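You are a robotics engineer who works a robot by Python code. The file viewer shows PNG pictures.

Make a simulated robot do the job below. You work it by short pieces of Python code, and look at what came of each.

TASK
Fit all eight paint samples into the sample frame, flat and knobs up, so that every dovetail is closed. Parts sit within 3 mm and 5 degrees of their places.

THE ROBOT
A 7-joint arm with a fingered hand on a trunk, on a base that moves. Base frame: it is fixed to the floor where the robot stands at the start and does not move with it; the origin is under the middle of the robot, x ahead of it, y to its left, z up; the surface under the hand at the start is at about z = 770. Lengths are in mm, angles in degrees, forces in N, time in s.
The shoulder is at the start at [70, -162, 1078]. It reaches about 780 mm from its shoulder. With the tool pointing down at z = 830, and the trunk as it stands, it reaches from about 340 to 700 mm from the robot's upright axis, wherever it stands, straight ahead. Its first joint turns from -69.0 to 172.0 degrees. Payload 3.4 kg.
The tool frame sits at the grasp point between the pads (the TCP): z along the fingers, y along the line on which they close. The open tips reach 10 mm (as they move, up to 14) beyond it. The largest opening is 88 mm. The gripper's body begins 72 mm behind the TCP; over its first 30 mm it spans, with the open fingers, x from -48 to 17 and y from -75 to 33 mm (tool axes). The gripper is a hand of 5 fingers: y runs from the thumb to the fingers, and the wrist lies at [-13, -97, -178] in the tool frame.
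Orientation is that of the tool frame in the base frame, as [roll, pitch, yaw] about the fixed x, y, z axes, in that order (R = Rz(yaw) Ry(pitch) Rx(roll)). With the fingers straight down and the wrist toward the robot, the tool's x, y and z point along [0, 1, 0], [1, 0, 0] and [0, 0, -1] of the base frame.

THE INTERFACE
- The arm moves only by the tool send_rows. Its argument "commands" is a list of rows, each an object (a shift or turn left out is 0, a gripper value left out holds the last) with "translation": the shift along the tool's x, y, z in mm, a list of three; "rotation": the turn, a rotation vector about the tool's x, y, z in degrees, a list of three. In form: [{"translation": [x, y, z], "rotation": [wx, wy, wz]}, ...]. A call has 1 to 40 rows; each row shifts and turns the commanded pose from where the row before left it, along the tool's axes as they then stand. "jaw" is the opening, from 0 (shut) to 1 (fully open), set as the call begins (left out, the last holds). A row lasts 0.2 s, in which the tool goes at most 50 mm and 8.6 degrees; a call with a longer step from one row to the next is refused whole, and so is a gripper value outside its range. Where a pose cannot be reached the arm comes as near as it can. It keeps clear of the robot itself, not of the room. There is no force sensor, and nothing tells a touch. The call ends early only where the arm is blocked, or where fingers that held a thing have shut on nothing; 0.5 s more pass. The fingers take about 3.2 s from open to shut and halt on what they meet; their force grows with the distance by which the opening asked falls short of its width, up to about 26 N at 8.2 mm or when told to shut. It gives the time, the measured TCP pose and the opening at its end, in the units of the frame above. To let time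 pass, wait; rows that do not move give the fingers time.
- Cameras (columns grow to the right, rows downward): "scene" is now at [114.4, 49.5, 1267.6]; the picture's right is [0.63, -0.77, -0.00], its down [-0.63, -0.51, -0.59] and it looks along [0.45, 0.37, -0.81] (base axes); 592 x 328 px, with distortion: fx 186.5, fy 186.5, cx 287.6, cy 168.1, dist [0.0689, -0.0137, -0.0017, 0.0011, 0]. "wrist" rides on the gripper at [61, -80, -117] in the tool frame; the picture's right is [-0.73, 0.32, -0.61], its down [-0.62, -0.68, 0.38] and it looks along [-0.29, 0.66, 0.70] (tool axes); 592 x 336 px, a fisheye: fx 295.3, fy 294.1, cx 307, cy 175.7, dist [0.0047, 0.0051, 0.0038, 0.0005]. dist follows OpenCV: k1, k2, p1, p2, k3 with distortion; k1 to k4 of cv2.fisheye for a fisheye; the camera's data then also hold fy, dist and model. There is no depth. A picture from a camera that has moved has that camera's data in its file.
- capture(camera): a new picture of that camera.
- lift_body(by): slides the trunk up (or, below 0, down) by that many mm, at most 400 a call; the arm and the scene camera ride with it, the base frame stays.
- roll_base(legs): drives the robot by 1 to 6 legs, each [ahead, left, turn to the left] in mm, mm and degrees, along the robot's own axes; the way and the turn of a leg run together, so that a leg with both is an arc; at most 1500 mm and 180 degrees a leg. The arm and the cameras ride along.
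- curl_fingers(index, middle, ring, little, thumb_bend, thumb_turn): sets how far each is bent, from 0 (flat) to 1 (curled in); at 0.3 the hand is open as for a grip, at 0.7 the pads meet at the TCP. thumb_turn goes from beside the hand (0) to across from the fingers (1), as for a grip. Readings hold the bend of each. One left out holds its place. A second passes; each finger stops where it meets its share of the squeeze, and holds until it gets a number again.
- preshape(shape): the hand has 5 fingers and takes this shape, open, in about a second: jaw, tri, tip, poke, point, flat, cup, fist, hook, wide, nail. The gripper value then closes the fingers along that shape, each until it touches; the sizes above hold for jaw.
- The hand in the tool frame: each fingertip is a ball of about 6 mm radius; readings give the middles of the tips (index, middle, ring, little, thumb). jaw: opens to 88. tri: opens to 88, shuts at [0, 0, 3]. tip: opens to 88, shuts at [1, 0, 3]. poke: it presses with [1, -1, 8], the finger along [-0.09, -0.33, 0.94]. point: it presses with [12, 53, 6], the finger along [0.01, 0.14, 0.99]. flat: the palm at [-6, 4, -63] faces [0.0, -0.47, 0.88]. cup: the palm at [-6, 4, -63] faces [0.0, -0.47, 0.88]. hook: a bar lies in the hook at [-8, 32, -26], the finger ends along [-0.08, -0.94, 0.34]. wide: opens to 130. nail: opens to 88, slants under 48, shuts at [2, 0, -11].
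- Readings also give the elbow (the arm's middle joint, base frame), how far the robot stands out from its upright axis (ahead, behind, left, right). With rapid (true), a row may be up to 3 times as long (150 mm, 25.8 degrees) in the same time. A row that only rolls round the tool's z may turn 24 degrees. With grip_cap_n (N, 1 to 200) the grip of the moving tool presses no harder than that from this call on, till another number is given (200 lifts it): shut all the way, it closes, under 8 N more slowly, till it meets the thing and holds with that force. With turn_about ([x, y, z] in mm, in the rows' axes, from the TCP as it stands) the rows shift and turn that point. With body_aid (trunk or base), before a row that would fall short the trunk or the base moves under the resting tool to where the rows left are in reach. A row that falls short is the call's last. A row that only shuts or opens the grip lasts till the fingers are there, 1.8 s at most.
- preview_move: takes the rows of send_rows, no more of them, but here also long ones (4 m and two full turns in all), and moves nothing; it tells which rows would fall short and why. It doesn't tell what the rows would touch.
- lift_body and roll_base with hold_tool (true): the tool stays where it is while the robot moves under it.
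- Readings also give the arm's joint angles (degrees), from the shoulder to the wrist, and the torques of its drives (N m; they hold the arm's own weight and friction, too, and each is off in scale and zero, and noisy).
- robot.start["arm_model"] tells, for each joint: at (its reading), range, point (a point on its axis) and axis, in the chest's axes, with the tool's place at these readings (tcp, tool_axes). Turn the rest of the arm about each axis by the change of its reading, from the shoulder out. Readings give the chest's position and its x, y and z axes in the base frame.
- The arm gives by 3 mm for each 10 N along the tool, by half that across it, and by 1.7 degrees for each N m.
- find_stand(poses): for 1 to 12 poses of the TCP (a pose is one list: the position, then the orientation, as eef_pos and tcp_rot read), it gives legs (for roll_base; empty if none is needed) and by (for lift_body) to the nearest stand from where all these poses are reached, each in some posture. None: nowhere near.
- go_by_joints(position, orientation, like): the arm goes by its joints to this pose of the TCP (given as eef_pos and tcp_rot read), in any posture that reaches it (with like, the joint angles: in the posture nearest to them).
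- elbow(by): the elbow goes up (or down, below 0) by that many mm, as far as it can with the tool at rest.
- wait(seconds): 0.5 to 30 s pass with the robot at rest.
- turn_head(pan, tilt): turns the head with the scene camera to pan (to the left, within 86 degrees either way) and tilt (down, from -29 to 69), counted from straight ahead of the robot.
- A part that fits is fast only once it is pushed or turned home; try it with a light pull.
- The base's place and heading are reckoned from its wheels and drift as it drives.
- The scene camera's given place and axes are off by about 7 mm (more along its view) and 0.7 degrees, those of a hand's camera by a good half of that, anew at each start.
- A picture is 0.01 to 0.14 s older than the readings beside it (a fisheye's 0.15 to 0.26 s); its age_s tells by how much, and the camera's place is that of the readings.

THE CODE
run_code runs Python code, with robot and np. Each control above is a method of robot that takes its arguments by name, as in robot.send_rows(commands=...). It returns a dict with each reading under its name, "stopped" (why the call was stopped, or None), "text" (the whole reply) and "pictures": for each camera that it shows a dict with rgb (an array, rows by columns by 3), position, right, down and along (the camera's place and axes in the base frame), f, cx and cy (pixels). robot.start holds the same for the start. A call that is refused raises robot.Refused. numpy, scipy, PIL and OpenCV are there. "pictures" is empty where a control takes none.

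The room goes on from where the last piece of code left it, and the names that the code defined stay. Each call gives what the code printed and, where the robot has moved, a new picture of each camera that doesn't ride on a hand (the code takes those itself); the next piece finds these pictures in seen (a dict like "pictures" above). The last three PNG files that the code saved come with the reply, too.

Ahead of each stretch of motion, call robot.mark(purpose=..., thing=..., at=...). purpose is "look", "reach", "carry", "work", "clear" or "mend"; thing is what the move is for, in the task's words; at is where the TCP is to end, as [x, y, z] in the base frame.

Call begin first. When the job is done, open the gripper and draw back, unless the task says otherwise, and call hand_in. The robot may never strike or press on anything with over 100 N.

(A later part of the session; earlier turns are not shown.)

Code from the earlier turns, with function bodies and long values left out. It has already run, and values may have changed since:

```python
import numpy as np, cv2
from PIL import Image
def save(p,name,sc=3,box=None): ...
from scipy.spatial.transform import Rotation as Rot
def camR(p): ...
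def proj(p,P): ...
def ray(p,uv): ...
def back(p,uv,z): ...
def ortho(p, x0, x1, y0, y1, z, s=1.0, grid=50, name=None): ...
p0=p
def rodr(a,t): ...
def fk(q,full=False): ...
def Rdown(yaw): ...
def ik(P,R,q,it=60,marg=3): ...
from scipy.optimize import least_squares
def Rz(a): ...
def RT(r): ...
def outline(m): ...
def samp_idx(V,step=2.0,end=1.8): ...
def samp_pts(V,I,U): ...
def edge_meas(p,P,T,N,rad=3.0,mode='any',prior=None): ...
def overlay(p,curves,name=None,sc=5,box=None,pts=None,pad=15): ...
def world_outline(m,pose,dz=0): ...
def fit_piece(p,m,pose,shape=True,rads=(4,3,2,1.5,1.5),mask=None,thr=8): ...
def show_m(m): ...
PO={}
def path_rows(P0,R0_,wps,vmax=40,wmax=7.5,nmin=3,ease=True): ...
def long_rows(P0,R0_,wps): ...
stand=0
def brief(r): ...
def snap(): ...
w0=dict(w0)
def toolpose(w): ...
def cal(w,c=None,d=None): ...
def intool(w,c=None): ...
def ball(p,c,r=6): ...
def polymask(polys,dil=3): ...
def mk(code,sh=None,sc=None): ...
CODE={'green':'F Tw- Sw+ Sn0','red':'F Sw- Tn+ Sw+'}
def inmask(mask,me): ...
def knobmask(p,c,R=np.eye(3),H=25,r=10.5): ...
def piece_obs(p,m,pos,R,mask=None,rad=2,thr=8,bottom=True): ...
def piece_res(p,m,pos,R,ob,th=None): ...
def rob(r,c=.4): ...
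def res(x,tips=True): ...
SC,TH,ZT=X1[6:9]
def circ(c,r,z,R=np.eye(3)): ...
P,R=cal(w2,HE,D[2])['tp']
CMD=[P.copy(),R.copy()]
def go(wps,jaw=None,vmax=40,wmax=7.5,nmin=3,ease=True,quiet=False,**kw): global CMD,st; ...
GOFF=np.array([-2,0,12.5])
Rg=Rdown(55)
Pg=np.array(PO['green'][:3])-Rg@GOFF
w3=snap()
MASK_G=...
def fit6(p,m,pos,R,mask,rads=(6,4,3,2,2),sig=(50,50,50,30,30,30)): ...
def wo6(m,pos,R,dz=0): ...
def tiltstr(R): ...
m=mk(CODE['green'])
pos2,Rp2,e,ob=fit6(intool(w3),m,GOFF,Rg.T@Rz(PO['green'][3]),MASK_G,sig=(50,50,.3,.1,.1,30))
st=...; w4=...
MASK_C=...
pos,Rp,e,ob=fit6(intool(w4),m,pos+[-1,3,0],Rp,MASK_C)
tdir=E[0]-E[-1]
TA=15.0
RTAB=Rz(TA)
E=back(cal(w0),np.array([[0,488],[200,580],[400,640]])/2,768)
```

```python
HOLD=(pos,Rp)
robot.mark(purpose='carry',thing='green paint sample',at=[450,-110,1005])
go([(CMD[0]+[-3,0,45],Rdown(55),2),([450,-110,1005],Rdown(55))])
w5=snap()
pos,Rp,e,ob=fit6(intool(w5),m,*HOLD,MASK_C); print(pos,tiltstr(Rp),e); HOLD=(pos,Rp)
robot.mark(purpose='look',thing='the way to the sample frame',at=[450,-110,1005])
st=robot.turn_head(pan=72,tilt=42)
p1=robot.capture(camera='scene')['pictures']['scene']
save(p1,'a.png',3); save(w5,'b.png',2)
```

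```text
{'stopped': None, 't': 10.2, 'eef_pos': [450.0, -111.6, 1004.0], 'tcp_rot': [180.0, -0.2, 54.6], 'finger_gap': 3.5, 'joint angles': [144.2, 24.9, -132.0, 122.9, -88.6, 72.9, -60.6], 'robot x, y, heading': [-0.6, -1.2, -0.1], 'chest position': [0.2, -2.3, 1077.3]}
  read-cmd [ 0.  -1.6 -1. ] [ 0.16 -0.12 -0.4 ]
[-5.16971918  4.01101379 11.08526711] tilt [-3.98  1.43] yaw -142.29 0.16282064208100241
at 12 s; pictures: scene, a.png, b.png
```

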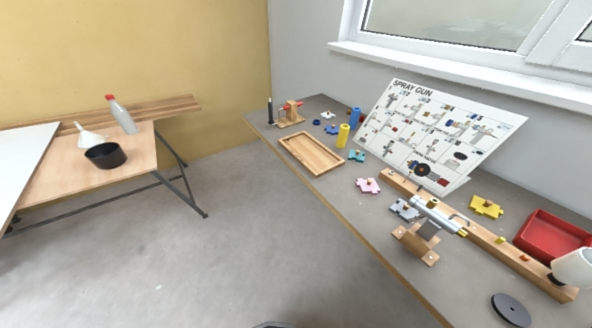

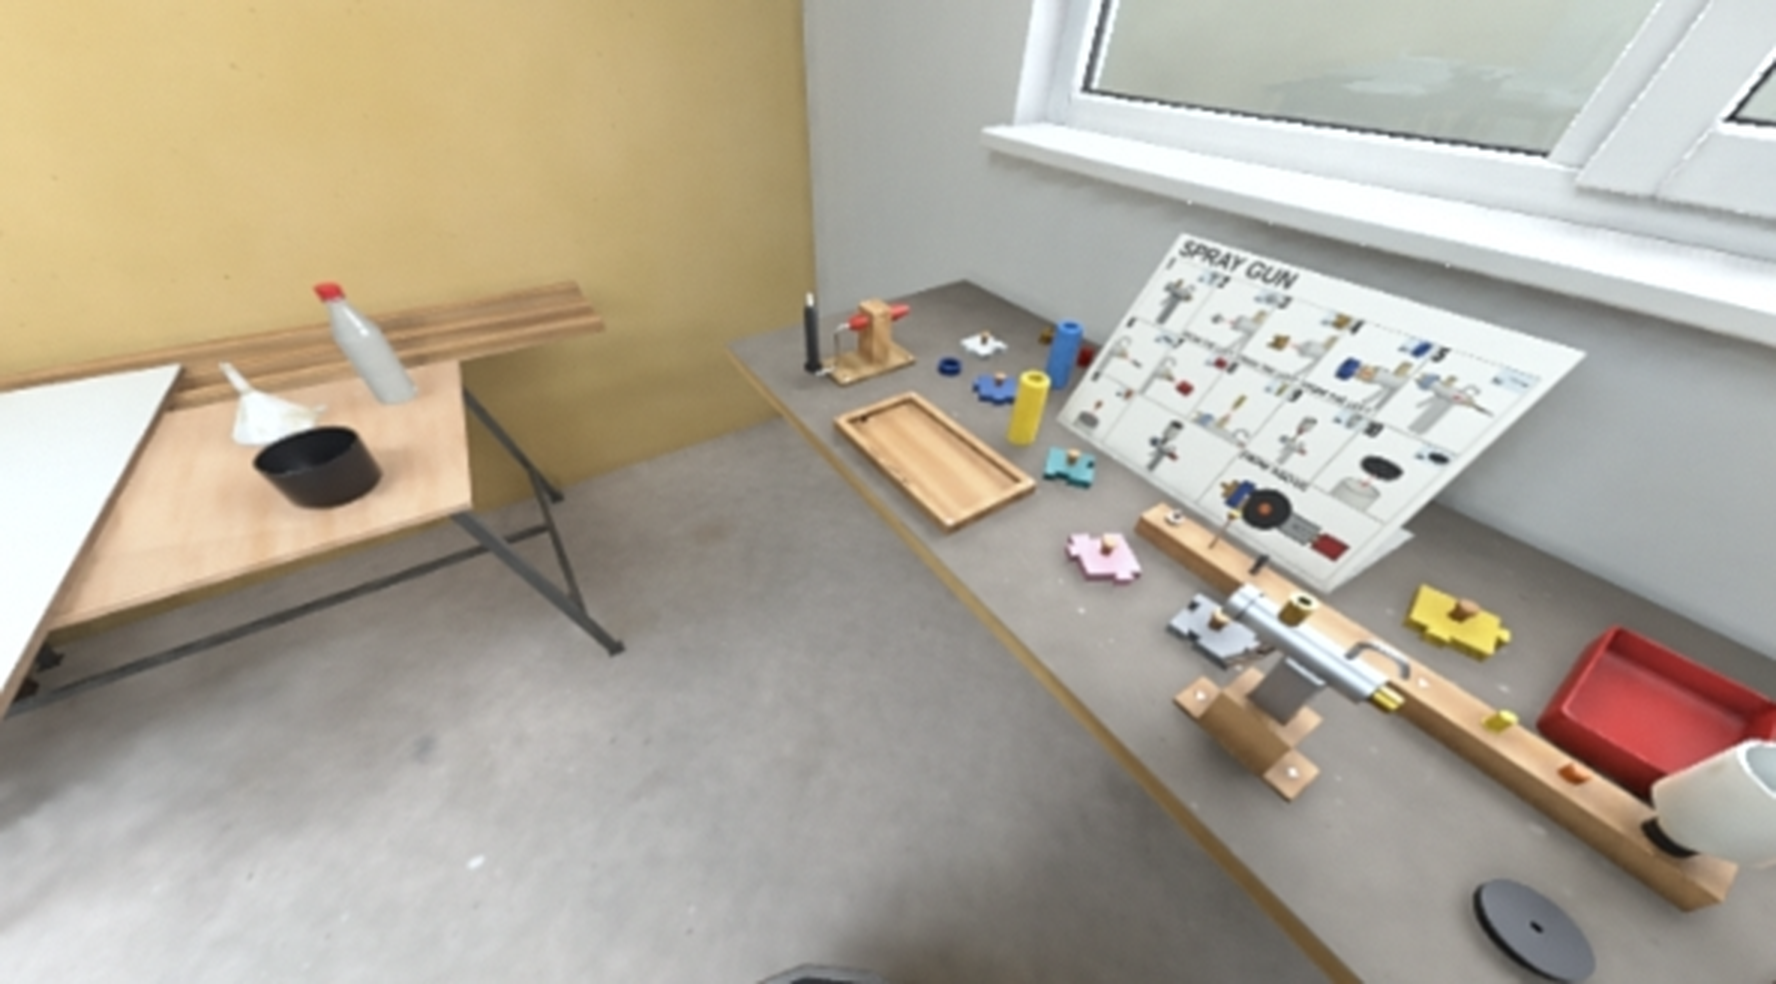

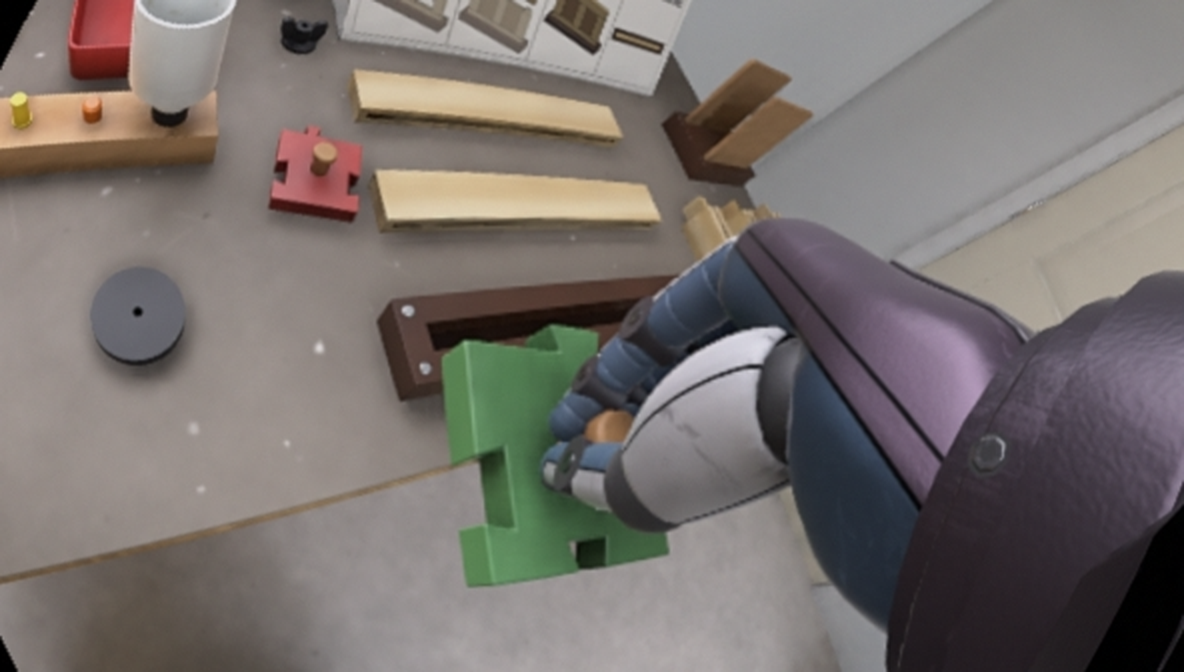

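```python
w6=snap()
print(st['text'])
pos,Rp,e,ob=fit6(intool(w6),m,*HOLD,MASK_C); print(pos,tiltstr(Rp),e)
a=overlay(intool(w4),[],None,6,(220,150,350,300)); b=overlay(intool(w6),[wo6(m,*HOLD)],None,6,(220,150,350,300))
Image.fromarray(np.hstack([a,b])).save('a.png')
print(w5['st']['bend'],w5['st']['fingertips'])
```

```text
t: 11.5
eef_pos: [450.0, -111.5, 1003.8]
tcp_rot: [180.0, -0.2, 54.6]
finger_gap: 3.5
shape: jaw
bend: [0.71, 0.64, 0.71, 0.71, 0.7, 1.0]
fingertips: [[5.4, 4.8, 2.1], [-9.5, 12.6, 4.0], [-24.0, 4.1, 0.5], [-35.0, 5.4, -10.3], [-0.1, -6.8, 2.4]]
joint angles: [144.2, 24.9, -132.0, 122.8, -88.6, 72.9, -60.7]
joint torques: [9.54, -1.37, 2.9, -3.93, -0.43, 0.28, -0.08]
elbow: [255.3, -269.9, 1301.0]
trunk travel left (down, up): [-564.0, 376.0]
robot x, y, heading: [-0.6, -1.2, -0.1]
stands out: [486.0, 261.0, 261.0, 345.0]
chest position: [0.1, -2.3, 1077.3]
chest axes: [[1.0, 0.0, -0.0006], [0.0, 1.0, 0.0012], [0.0006, -0.0012, 1.0]]
head pan, tilt: [71.9, 42.1]
[-4.92234769  3.92965045 11.24382124] tilt [-3.8  0.8] yaw -141.08 0.15544149183813655
[0.71, 0.64, 0.71, 0.71, 0.7, 1.0] [[5.1, 5.2, 1.0], [-9.5, 12.6, 4.0], [-24.0, 4.1, 0.5], [-35.0, 5.4, -10.3], [-0.1, -6.8, 2.4]]
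at 12 s; pictures: a.png
```

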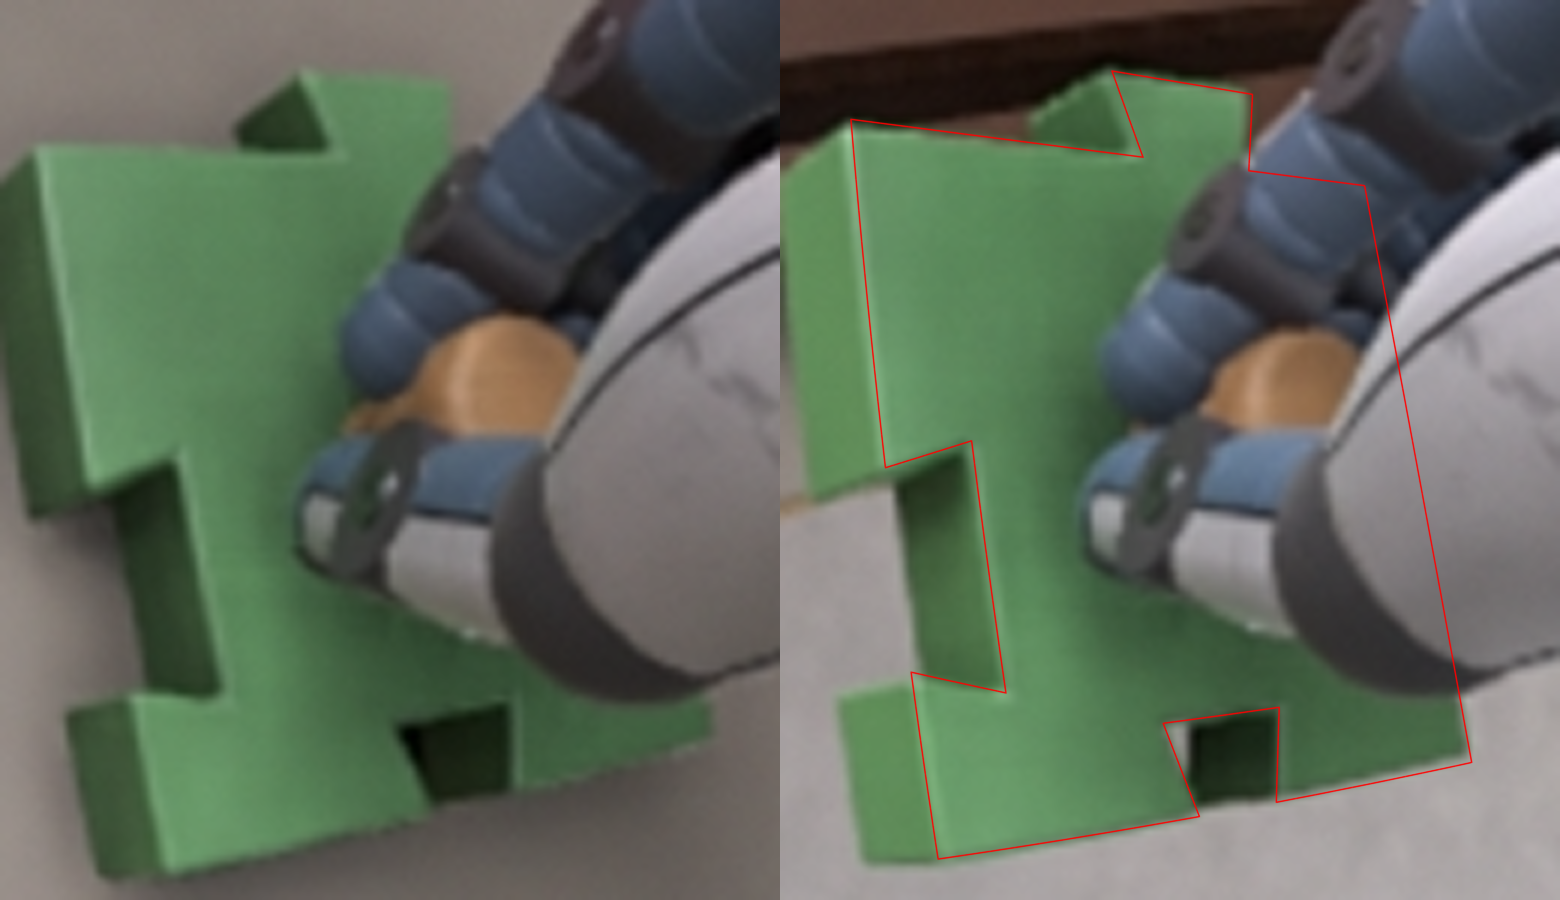

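```python
TA=14.5; RTAB=Rz(TA)
def NT(P): return np.asarray(P,float)@RTAB
def W(n,t,z): return RTAB@np.array([n,t,z],float)
def drive(N,T,hd=0,purpose='carry',thing='',**kw):
    global st,CMD,stand
    x,y,h=st['robot x, y, heading']; g=W(N,T,0); dh=TA+hd-h
    d=Rz(-h-dh/2)@(g-[x,y,0]); th=np.radians(dh); d/=np.sinc(th/2/np.pi)
    if purpose: robot.mark(purpose=purpose,thing=thing,at=(g+Rz(dh)@(CMD[0]-[x,y,0])).round(0).tolist())
    st=robot.roll_base(legs=[[float(d[0]),float(d[1]),float(dh)]],**kw); stand+=1
    x2,y2,h2=st['robot x, y, heading']
    if not kw.get('hold_tool'): CMD=[np.array([x2,y2,0])+Rz(h2-h)@(CMD[0]-[x,y,0]),Rz(h2-h)@CMD[1]]
    brief(st); print('  NT',NT([x2,y2,0]).round(1),h2-TA,'read-cmd',np.round(np.array(st['eef_pos'])-CMD[0],1))
    if st['stopped']: raise RuntimeError(st['text'])
def scene(): return robot.capture(camera='scene')['pictures']['scene']
HOLD=(pos,Rp)
robot.mark(purpose='look',thing='paint samples and sample frame',at=[450,-110,1005])
st=robot.turn_head(pan=0,tilt=52)
drive(70,290,0,'carry','green paint sample')
w7=snap(); p2=scene()
pos,Rp,e,ob=fit6(intool(w7),m,*HOLD,MASK_C); print(pos,tiltstr(Rp),e,st['bend']); HOLD=(pos,Rp)
save(p2,'a.png',3); save(w7,'b.png',2.5)
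```

```text
{'stopped': None, 't': 16.0, 'eef_pos': [456.3, 311.5, 1004.0], 'tcp_rot': [180.0, -0.1, 69.2], 'finger_gap': 3.0, 'joint angles': [144.2, 24.9, -132.0, 122.8, -88.6, 72.9, -60.7], 'robot x, y, heading': [-2.6, 303.2, 14.7], 'chest position': [-4.9, 306.2, 1078.4]}
  NT [ 73.4 294.2   0. ] 0.1999999999999993 read-cmd [-4.5 -1.6 -1. ]
[-5.75824133  4.10049627 11.48089412] tilt [-2.45  0.98] yaw -143.43 0.16320806895053794 [0.7, 0.64, 0.71, 0.71, 0.7, 1.0]
at 16 s; pictures: scene, a.png, b.png
```

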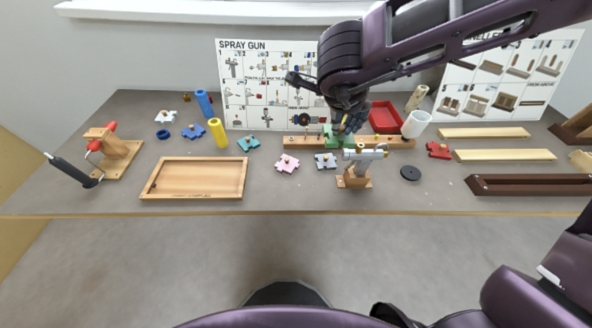

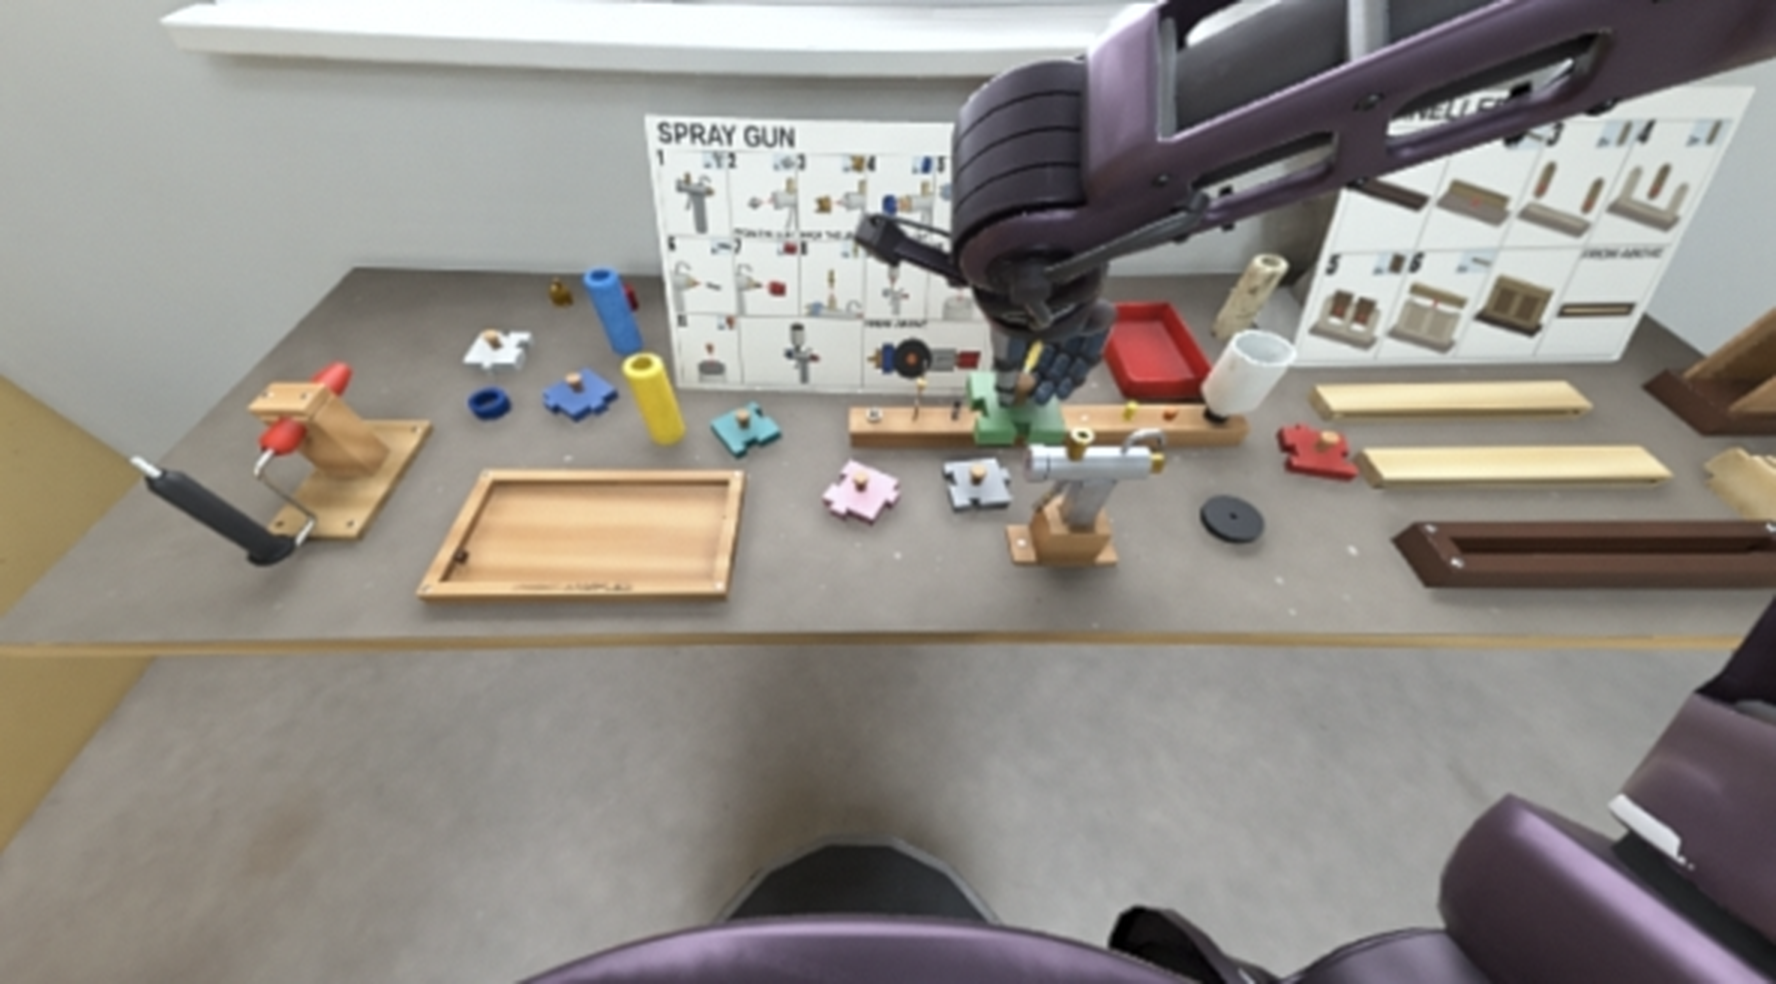

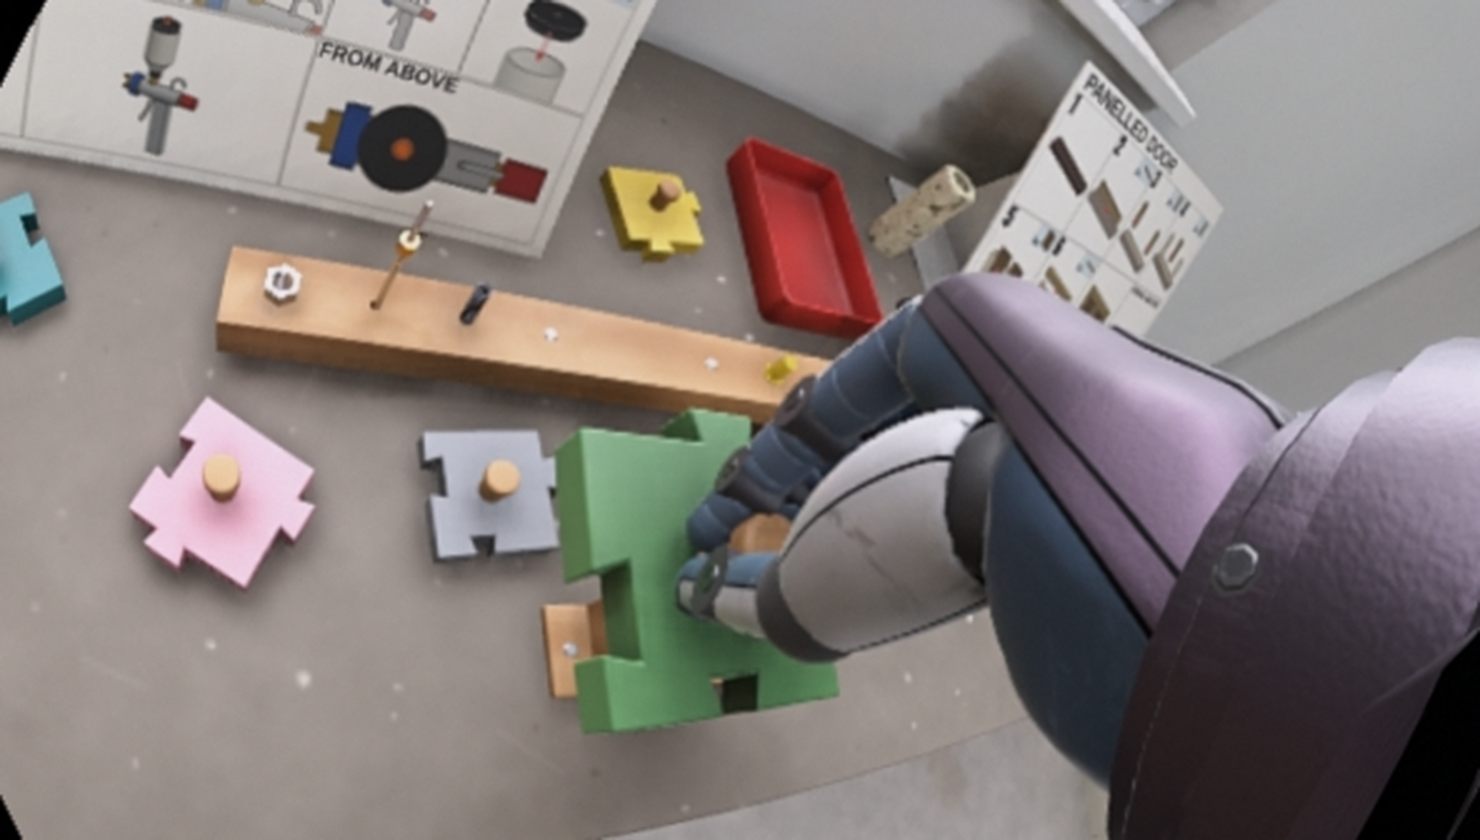

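```python
def totab(p):
    o=dict(p)
    for k in ('position','right','down','along'): o[k]=NT(p[k])
    return o
def tile(p,c,hw=60,s=3.3,z=782): return ortho(totab(p),c[0]-hw,c[0]+hw,c[1]-hw,c[1]+hw,z,s,0)
q7=cal(w7)
cw={k:NT(back(q7,np.array(v)/2.5,782)) for k,v in {'pink':(225,492),'grey':(490,492),'yellow':(656,208),'teal':(0,260)}.items()}
cs={k:NT(back(p2,np.array(v)/3,782)) for k,v in {'teal':(746,424),'blue':(579,391),'white':(497,346),'key':(462,552)}.items()}
print(cw,cs)
Image.fromarray(np.vstack([np.hstack([tile(q7,c) for c in cw.values()]),np.hstack([tile(p2,c) for c in cs.values()])])).save('a.png')
```

```text
{'pink': array([600.42592253, 299.04437826, 782.        ]), 'grey': array([613.44889574, 166.08952389, 782.        ]), 'yellow': array([839.63356638,  45.78977462, 782.        ]), 'teal': array([702.69016871, 442.93052048, 782.        ])} {'teal': array([713.39663179, 442.00263408, 782.        ]), 'blue': array([772.22237832, 662.43360731, 782.        ]), 'white': array([862.12816811, 798.00166732, 782.        ]), 'key': array([526.20359147, 702.92535885, 782.        ])}
at 16 s; pictures: a.png
```

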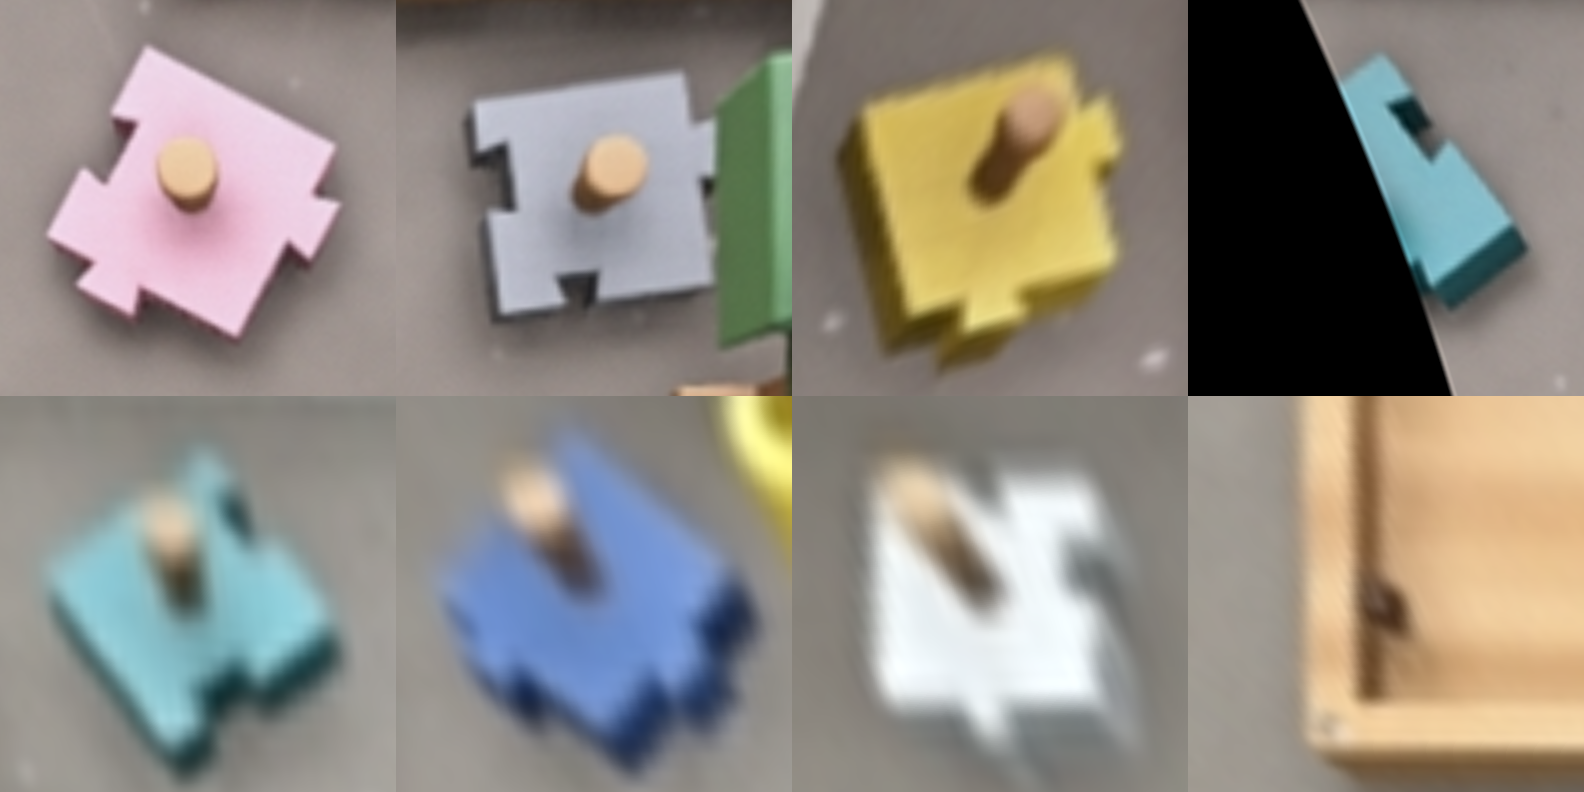

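```python
CODE.update(pink='F Sw0 Tw- Tw+',grey='F Sw- Sn- Tw+',yellow='F F Tw- Tw+',teal='F F Sw- Sw+',blue='F F Tw- Tw0',white='F Tn0 Sw+ Sn+')
SLOT=dict(white=(-.5,1.5,180),green=(-.5,.5,180),red=(-.5,-.5,180),yellow=(-.5,-1.5,180),blue=(.5,1.5,0),pink=(.5,.5,0),grey=(.5,-.5,0),teal=(.5,-1.5,-90))
drive(112,670,0,'carry','green paint sample')
w8=snap(); p3=scene()
pos,Rp,e,ob=fit6(intool(w8),m,*HOLD,MASK_C); print(pos,tiltstr(Rp),e,st['bend']); HOLD=(pos,Rp)
save(p3,'a.png',3); save(w8,'b.png',2.5)
ortho(totab(cal(w8)),440,920,380,880,784,2.4,50,'c.png');
```

```text
{'stopped': None, 't': 18.5, 'eef_pos': [399.2, 688.6, 1003.9], 'tcp_rot': [-179.9, -0.2, 69.0], 'finger_gap': 4.1, 'joint angles': [144.2, 24.9, -132.0, 122.8, -88.6, 72.9, -60.7], 'robot x, y, heading': [-61.1, 687.0, 14.1], 'chest position': [-61.5, 685.4, 1078.4]}
  NT [112.9 680.4   0. ] -0.40000000000000036 read-cmd [-3.2 -3.5 -1.1]
[-5.7648247   4.36860166 10.83152932] tilt [-2.97  0.36] yaw -145.73 0.13504981766485877 [0.71, 0.65, 0.71, 0.71, 0.7, 1.0]
at 18 s; pictures: scene, a.png, b.png, c.png
```

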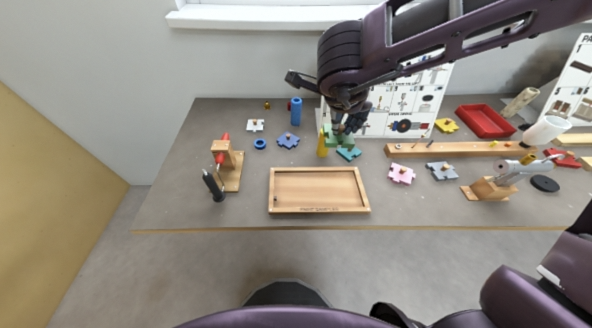

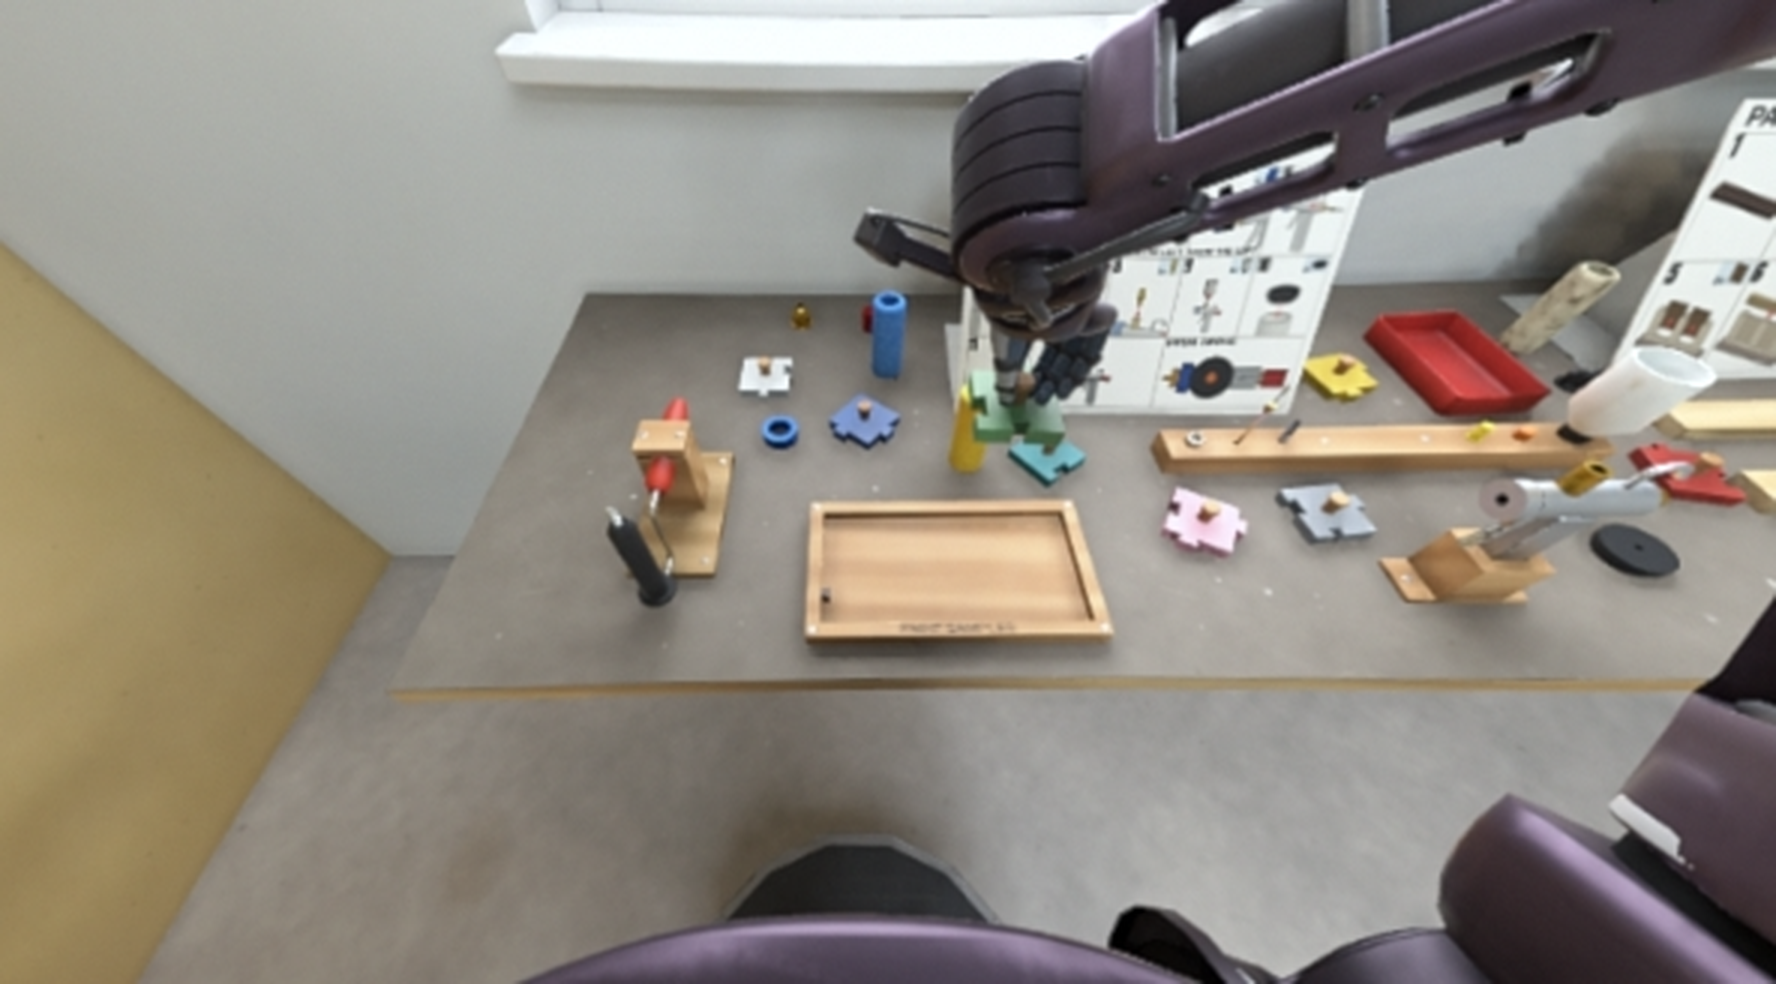

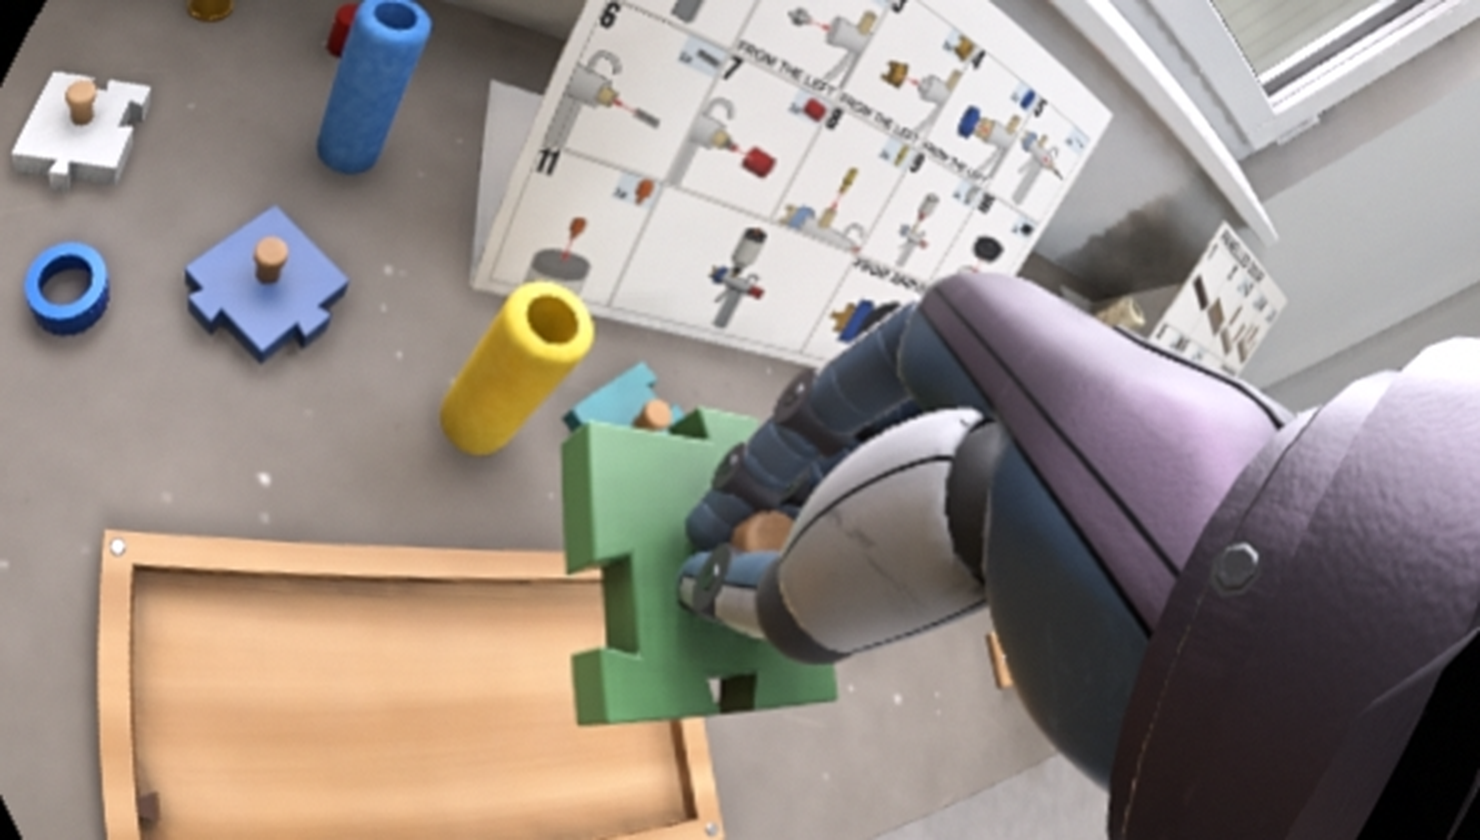

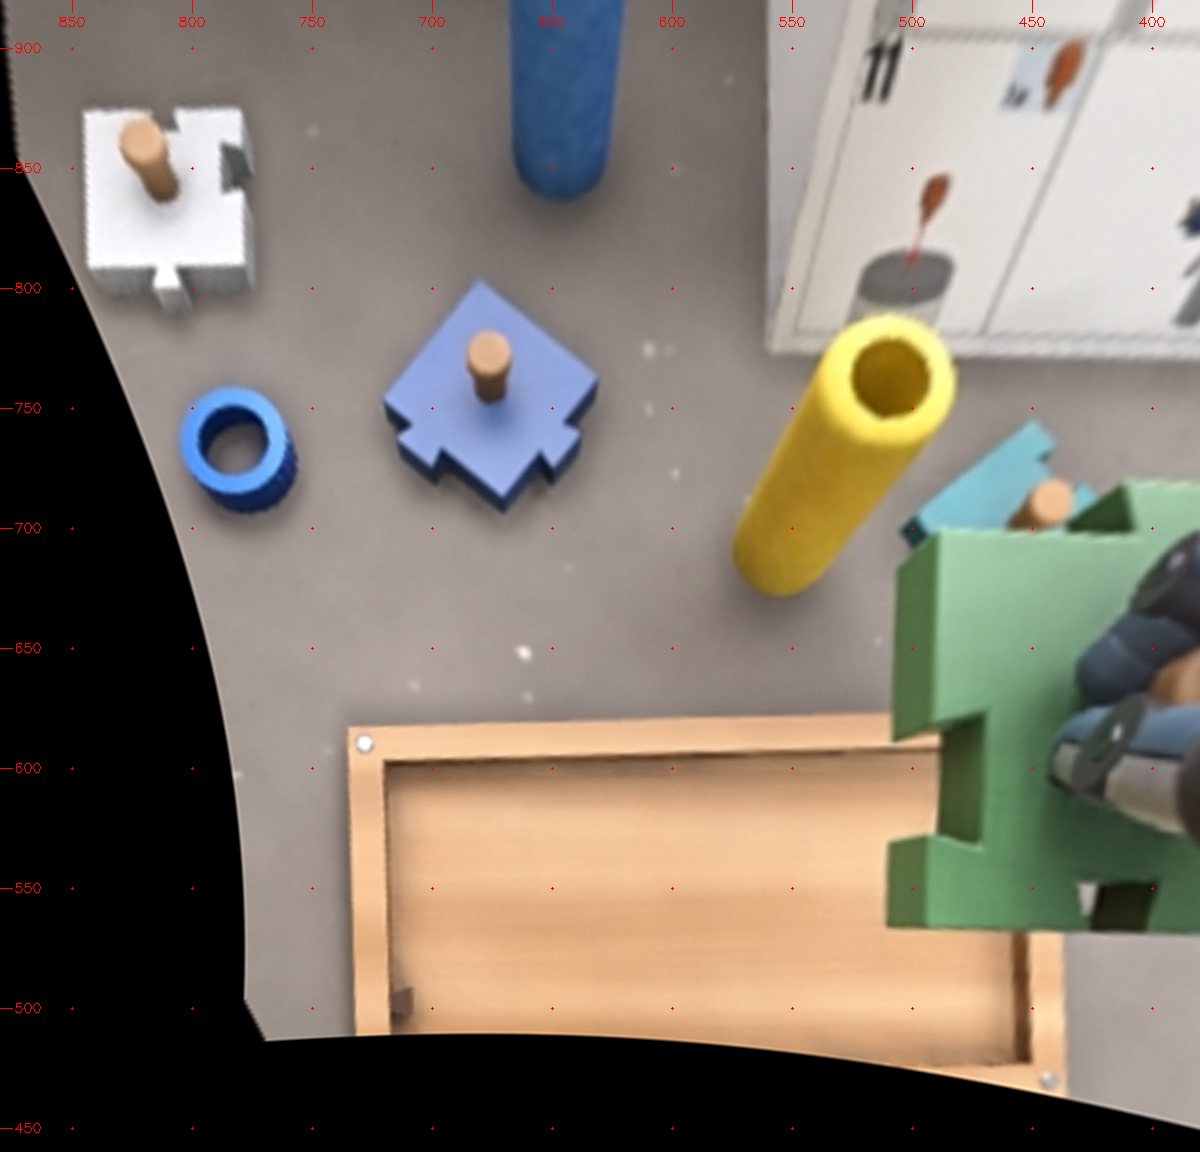

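```python
CODE['white']='F Tn0 Sw+ Sn0'
FS=np.array([66.,132.5,14.3]); ZF=788.
def frect(fs,k): a=fs[0]+k*fs[2]; b=fs[1]+k*fs[2]; return np.array([[a,-b],[a,b],[-a,b],[-a,-b]])
def frame_curves(pos,R,fs=None): return [np.c_[frect(FS if fs is None else fs,k),np.zeros(4)]@R.T+pos for k in (0,1)]
def frame_obs(p,pos,R,mask,rad=2,fs=None,thr=5):
    fs=FS if fs is None else fs; out=[]
    for k in (0,1):
        V=frect(fs,k); I,U=samp_idx(V,4.,3.); P,T,N=samp_pts(V,I,U); N=N*(1 if k else -1); Pw=P@R.T+pos
        me,n,g=edge_meas(p,Pw,T@R.T,N@R.T,rad,'any' if k else 'dark')
        wid=((proj(p,Pw-14*R[:,2])-proj(p,Pw))*n).sum(1)
        ok=(g>thr)&~inmask(mask,me)&((wid<.2)|(wid>2))&(((Pw-p['position'])@p['along'])>20)&(np.hypot(me[:,0]-307,me[:,1]-176)<322)
        out.append((I[ok],U[ok],me[ok],n[ok]))
    return out
def frame_res(p,pos,R,ob,fs=None):
    fs=FS if fs is None else fs; r=[]
    for k,(I,U,me,n) in enumerate(ob):
        P,_,_=samp_pts(frect(fs,k),I,U); r.append(((proj(p,P@R.T+pos)-me)*n).sum(1))
    return np.concatenate(r)
def solid_mask(p,m,pos,R,dil=3):
    A=proj(p,wo6(m,pos,R)); B=proj(p,wo6(m,pos,R,-TH)); k=np.zeros(p['rgb'].shape[:2],np.uint8)
    for P in [A,B]+[np.array([A[i-1],A[i],B[i],B[i-1]]) for i in range(len(A))]: cv2.fillPoly(k,[P.round().astype(np.int32)],1)
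    return (cv2.dilate(k,np.ones((2*dil+1,)*2,np.uint8))>0)|knobmask(p,pos,R)
def fit_frame(p,pose,mask,shape=False,rads=(6,4,3,2,2)):
    x=np.r_[pose[0],pose[1],pose[3],FS]; 
    for rad in rads:
        ob=frame_obs(p,np.r_[x[:2],pose[2]],Rz(x[2]),mask,rad,x[3:])
        o=least_squares(lambda x:np.r_[rob(frame_res(p,np.r_[x[:2],pose[2]],Rz(x[2]),ob,x[3:]),max(.5,rad/4)),(x[3:]-FS)*(.1 if shape else 1e3)],x); x=o.x
    return [x[0],x[1],pose[2],x[2]],x[3:],np.median(np.abs(o.fun)),ob
q8=cal(w8); mk8=MASK_C|solid_mask(intool(w8),m,*HOLD)
FP,fs,e,ob8=fit_frame(q8,list(W(541,585,ZF))+[TA+1.2],mk8,True); print(NT(FP[:3]),FP[3]-TA,fs,e)
FS=fs
for k,g in (('white',(842,811,91)),('blue',(758,675,-40))):
    mm,PO[k],e,_=fit_piece(q8,mk(CODE[k]),list(W(g[0],g[1],ZT))+[TA+g[2]]); print(k,show_m(mm),NT(PO[k][:3]),PO[k][3]-TA,e)
overlay(q8,frame_curves(np.array(FP[:3]),Rz(FP[3]))+[world_outline(mk(CODE[k]),PO[k]) for k in ('white','blue')],'a.png',4,(0,0,320,336))
PITCH=66.
def slot_pose(k,pos=None,R=None):
    pos=np.array(FP[:3]) if pos is None else pos; R=Rz(FP[3]) if R is None else R
    return pos+R@np.array([SLOT[k][0]*PITCH,SLOT[k][1]*PITCH,DZP]),R@Rz(SLOT[k][2])
DZP=0.
def tool_for(pos,R,hold): Rt=R@hold[1].T; return pos-Rt@hold[0],Rt
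CMD=[(np.array(st['eef_pos'])+q8['tp'][0])/2,Rot.from_matrix([RT(st),q8['tp'][1]]).mean().as_matrix()]
Pt,Rt=tool_for(*slot_pose('green'),HOLD); print(Pt,Rot.from_matrix(Rt).as_euler('xyz',degrees=True))
def prev(wps,**k):
    rows=path_rows(CMD[0],CMD[1],wps,**k)
    if len(rows)>40: rows=long_rows(CMD[0],CMD[1],wps)
    print(len(rows),robot.preview_move(commands=rows)['text'].split('\nfingertips')[0])
prev([(Pt+[0,0,35],Rt)])
```

```text
[539.7025585  586.17489387 788.        ] 1.4802750413707582 [ 66.00461843 131.95479891  13.99844419] 0.10821648330789632
white h 32.91 - | T o0.2 n6.7 w12.7 d9.0 | S o7.8 n16.3 w22.6 d9.0 | S o-5.5 n-0.1 w0.2 d9.1 [843.55738953 812.47175451 781.83306311] 91.08075843574633 0.05046562928462092
blue h 32.39 - | - | T o-8.2 n14.8 w20.2 d8.9 | T o0.1 n14.3 w20.0 d9.0 [759.57817133 675.56198265 781.83306311] -38.95680417329428 0.03814911758723698
[342.32511674 727.50661861 798.49040246] [179.64064744   2.9728078  -18.26955532]
14 every row is in reach
at 18 s; pictures: scene, a.png
```

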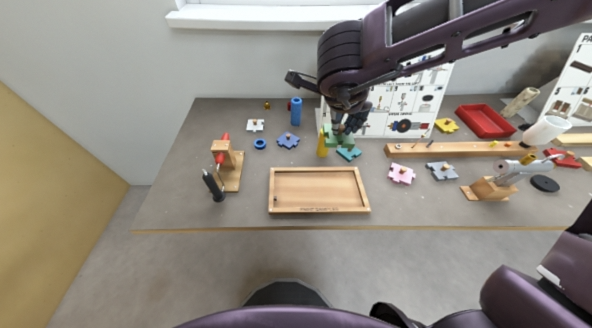

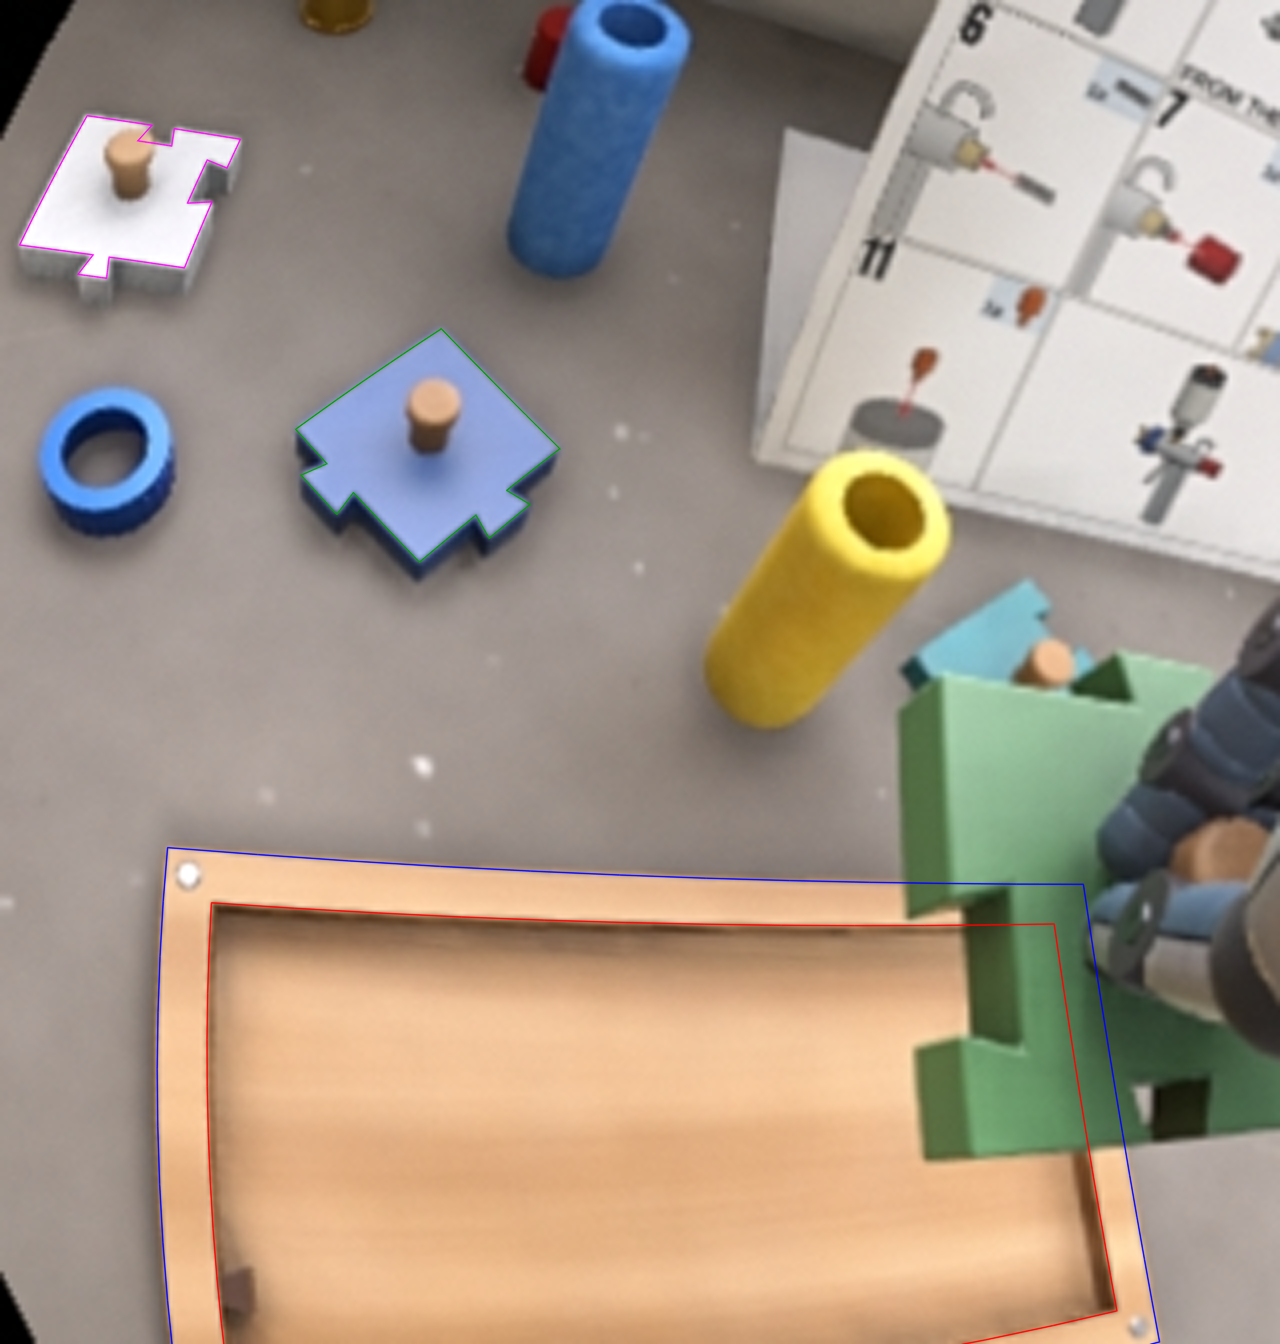

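```python
robot.mark(purpose='carry',thing='green paint sample',at=Pt.round(1).tolist())
go([(Pt+[0,0,32],Rt)],wmax=6.5)
w9=snap()
pos,Rp,e,ob=fit6(intool(w9),m,*HOLD,MASK_C); print(pos,tiltstr(Rp),e,st['bend']); HOLD=(pos,Rp)
q9=cal(w9); mk9=MASK_C|solid_mask(intool(w9),m,*HOLD)
fp,fs,e,ob9=fit_frame(q9,FP,mk9,True,(10,7,4,3,2,2)); print(NT(fp[:3]),fp[3]-TA,fs,e)
P,R=q9['tp']
overlay(q9,frame_curves(np.array(fp[:3]),Rz(fp[3]),fs)+[wo6(m,P+R@pos,R@Rp)],'a.png',3,(0,0,592,336),pts=np.r_[ob9[0][2],ob9[1][2]]);
```

```text
{'stopped': None, 't': 22.2, 'eef_pos': [342.7, 728.2, 830.8], 'tcp_rot': [179.3, 2.8, -18.3], 'finger_gap': 4.2, 'joint angles': [115.6, -1.3, -141.8, 93.8, -47.2, 79.3, 4.1], 'robot x, y, heading': [-61.1, 687.0, 14.1], 'chest position': [-61.3, 687.7, 1078.9]}
  read-cmd [0.4 0.7 0.3] [-0.38 -0.06 -0.01]
[-5.98952153  5.32658277 12.22394268] tilt [-1.36 -0.15] yaw -145.79 0.18867071435630148 [0.71, 0.65, 0.71, 0.71, 0.7, 1.0]
[536.52644705 586.61976167 788.        ] 1.44725420546402 [ 66.40417064 132.06110626  14.04472144] 0.11196585243951043
at 22 s; pictures: scene, a.png
```

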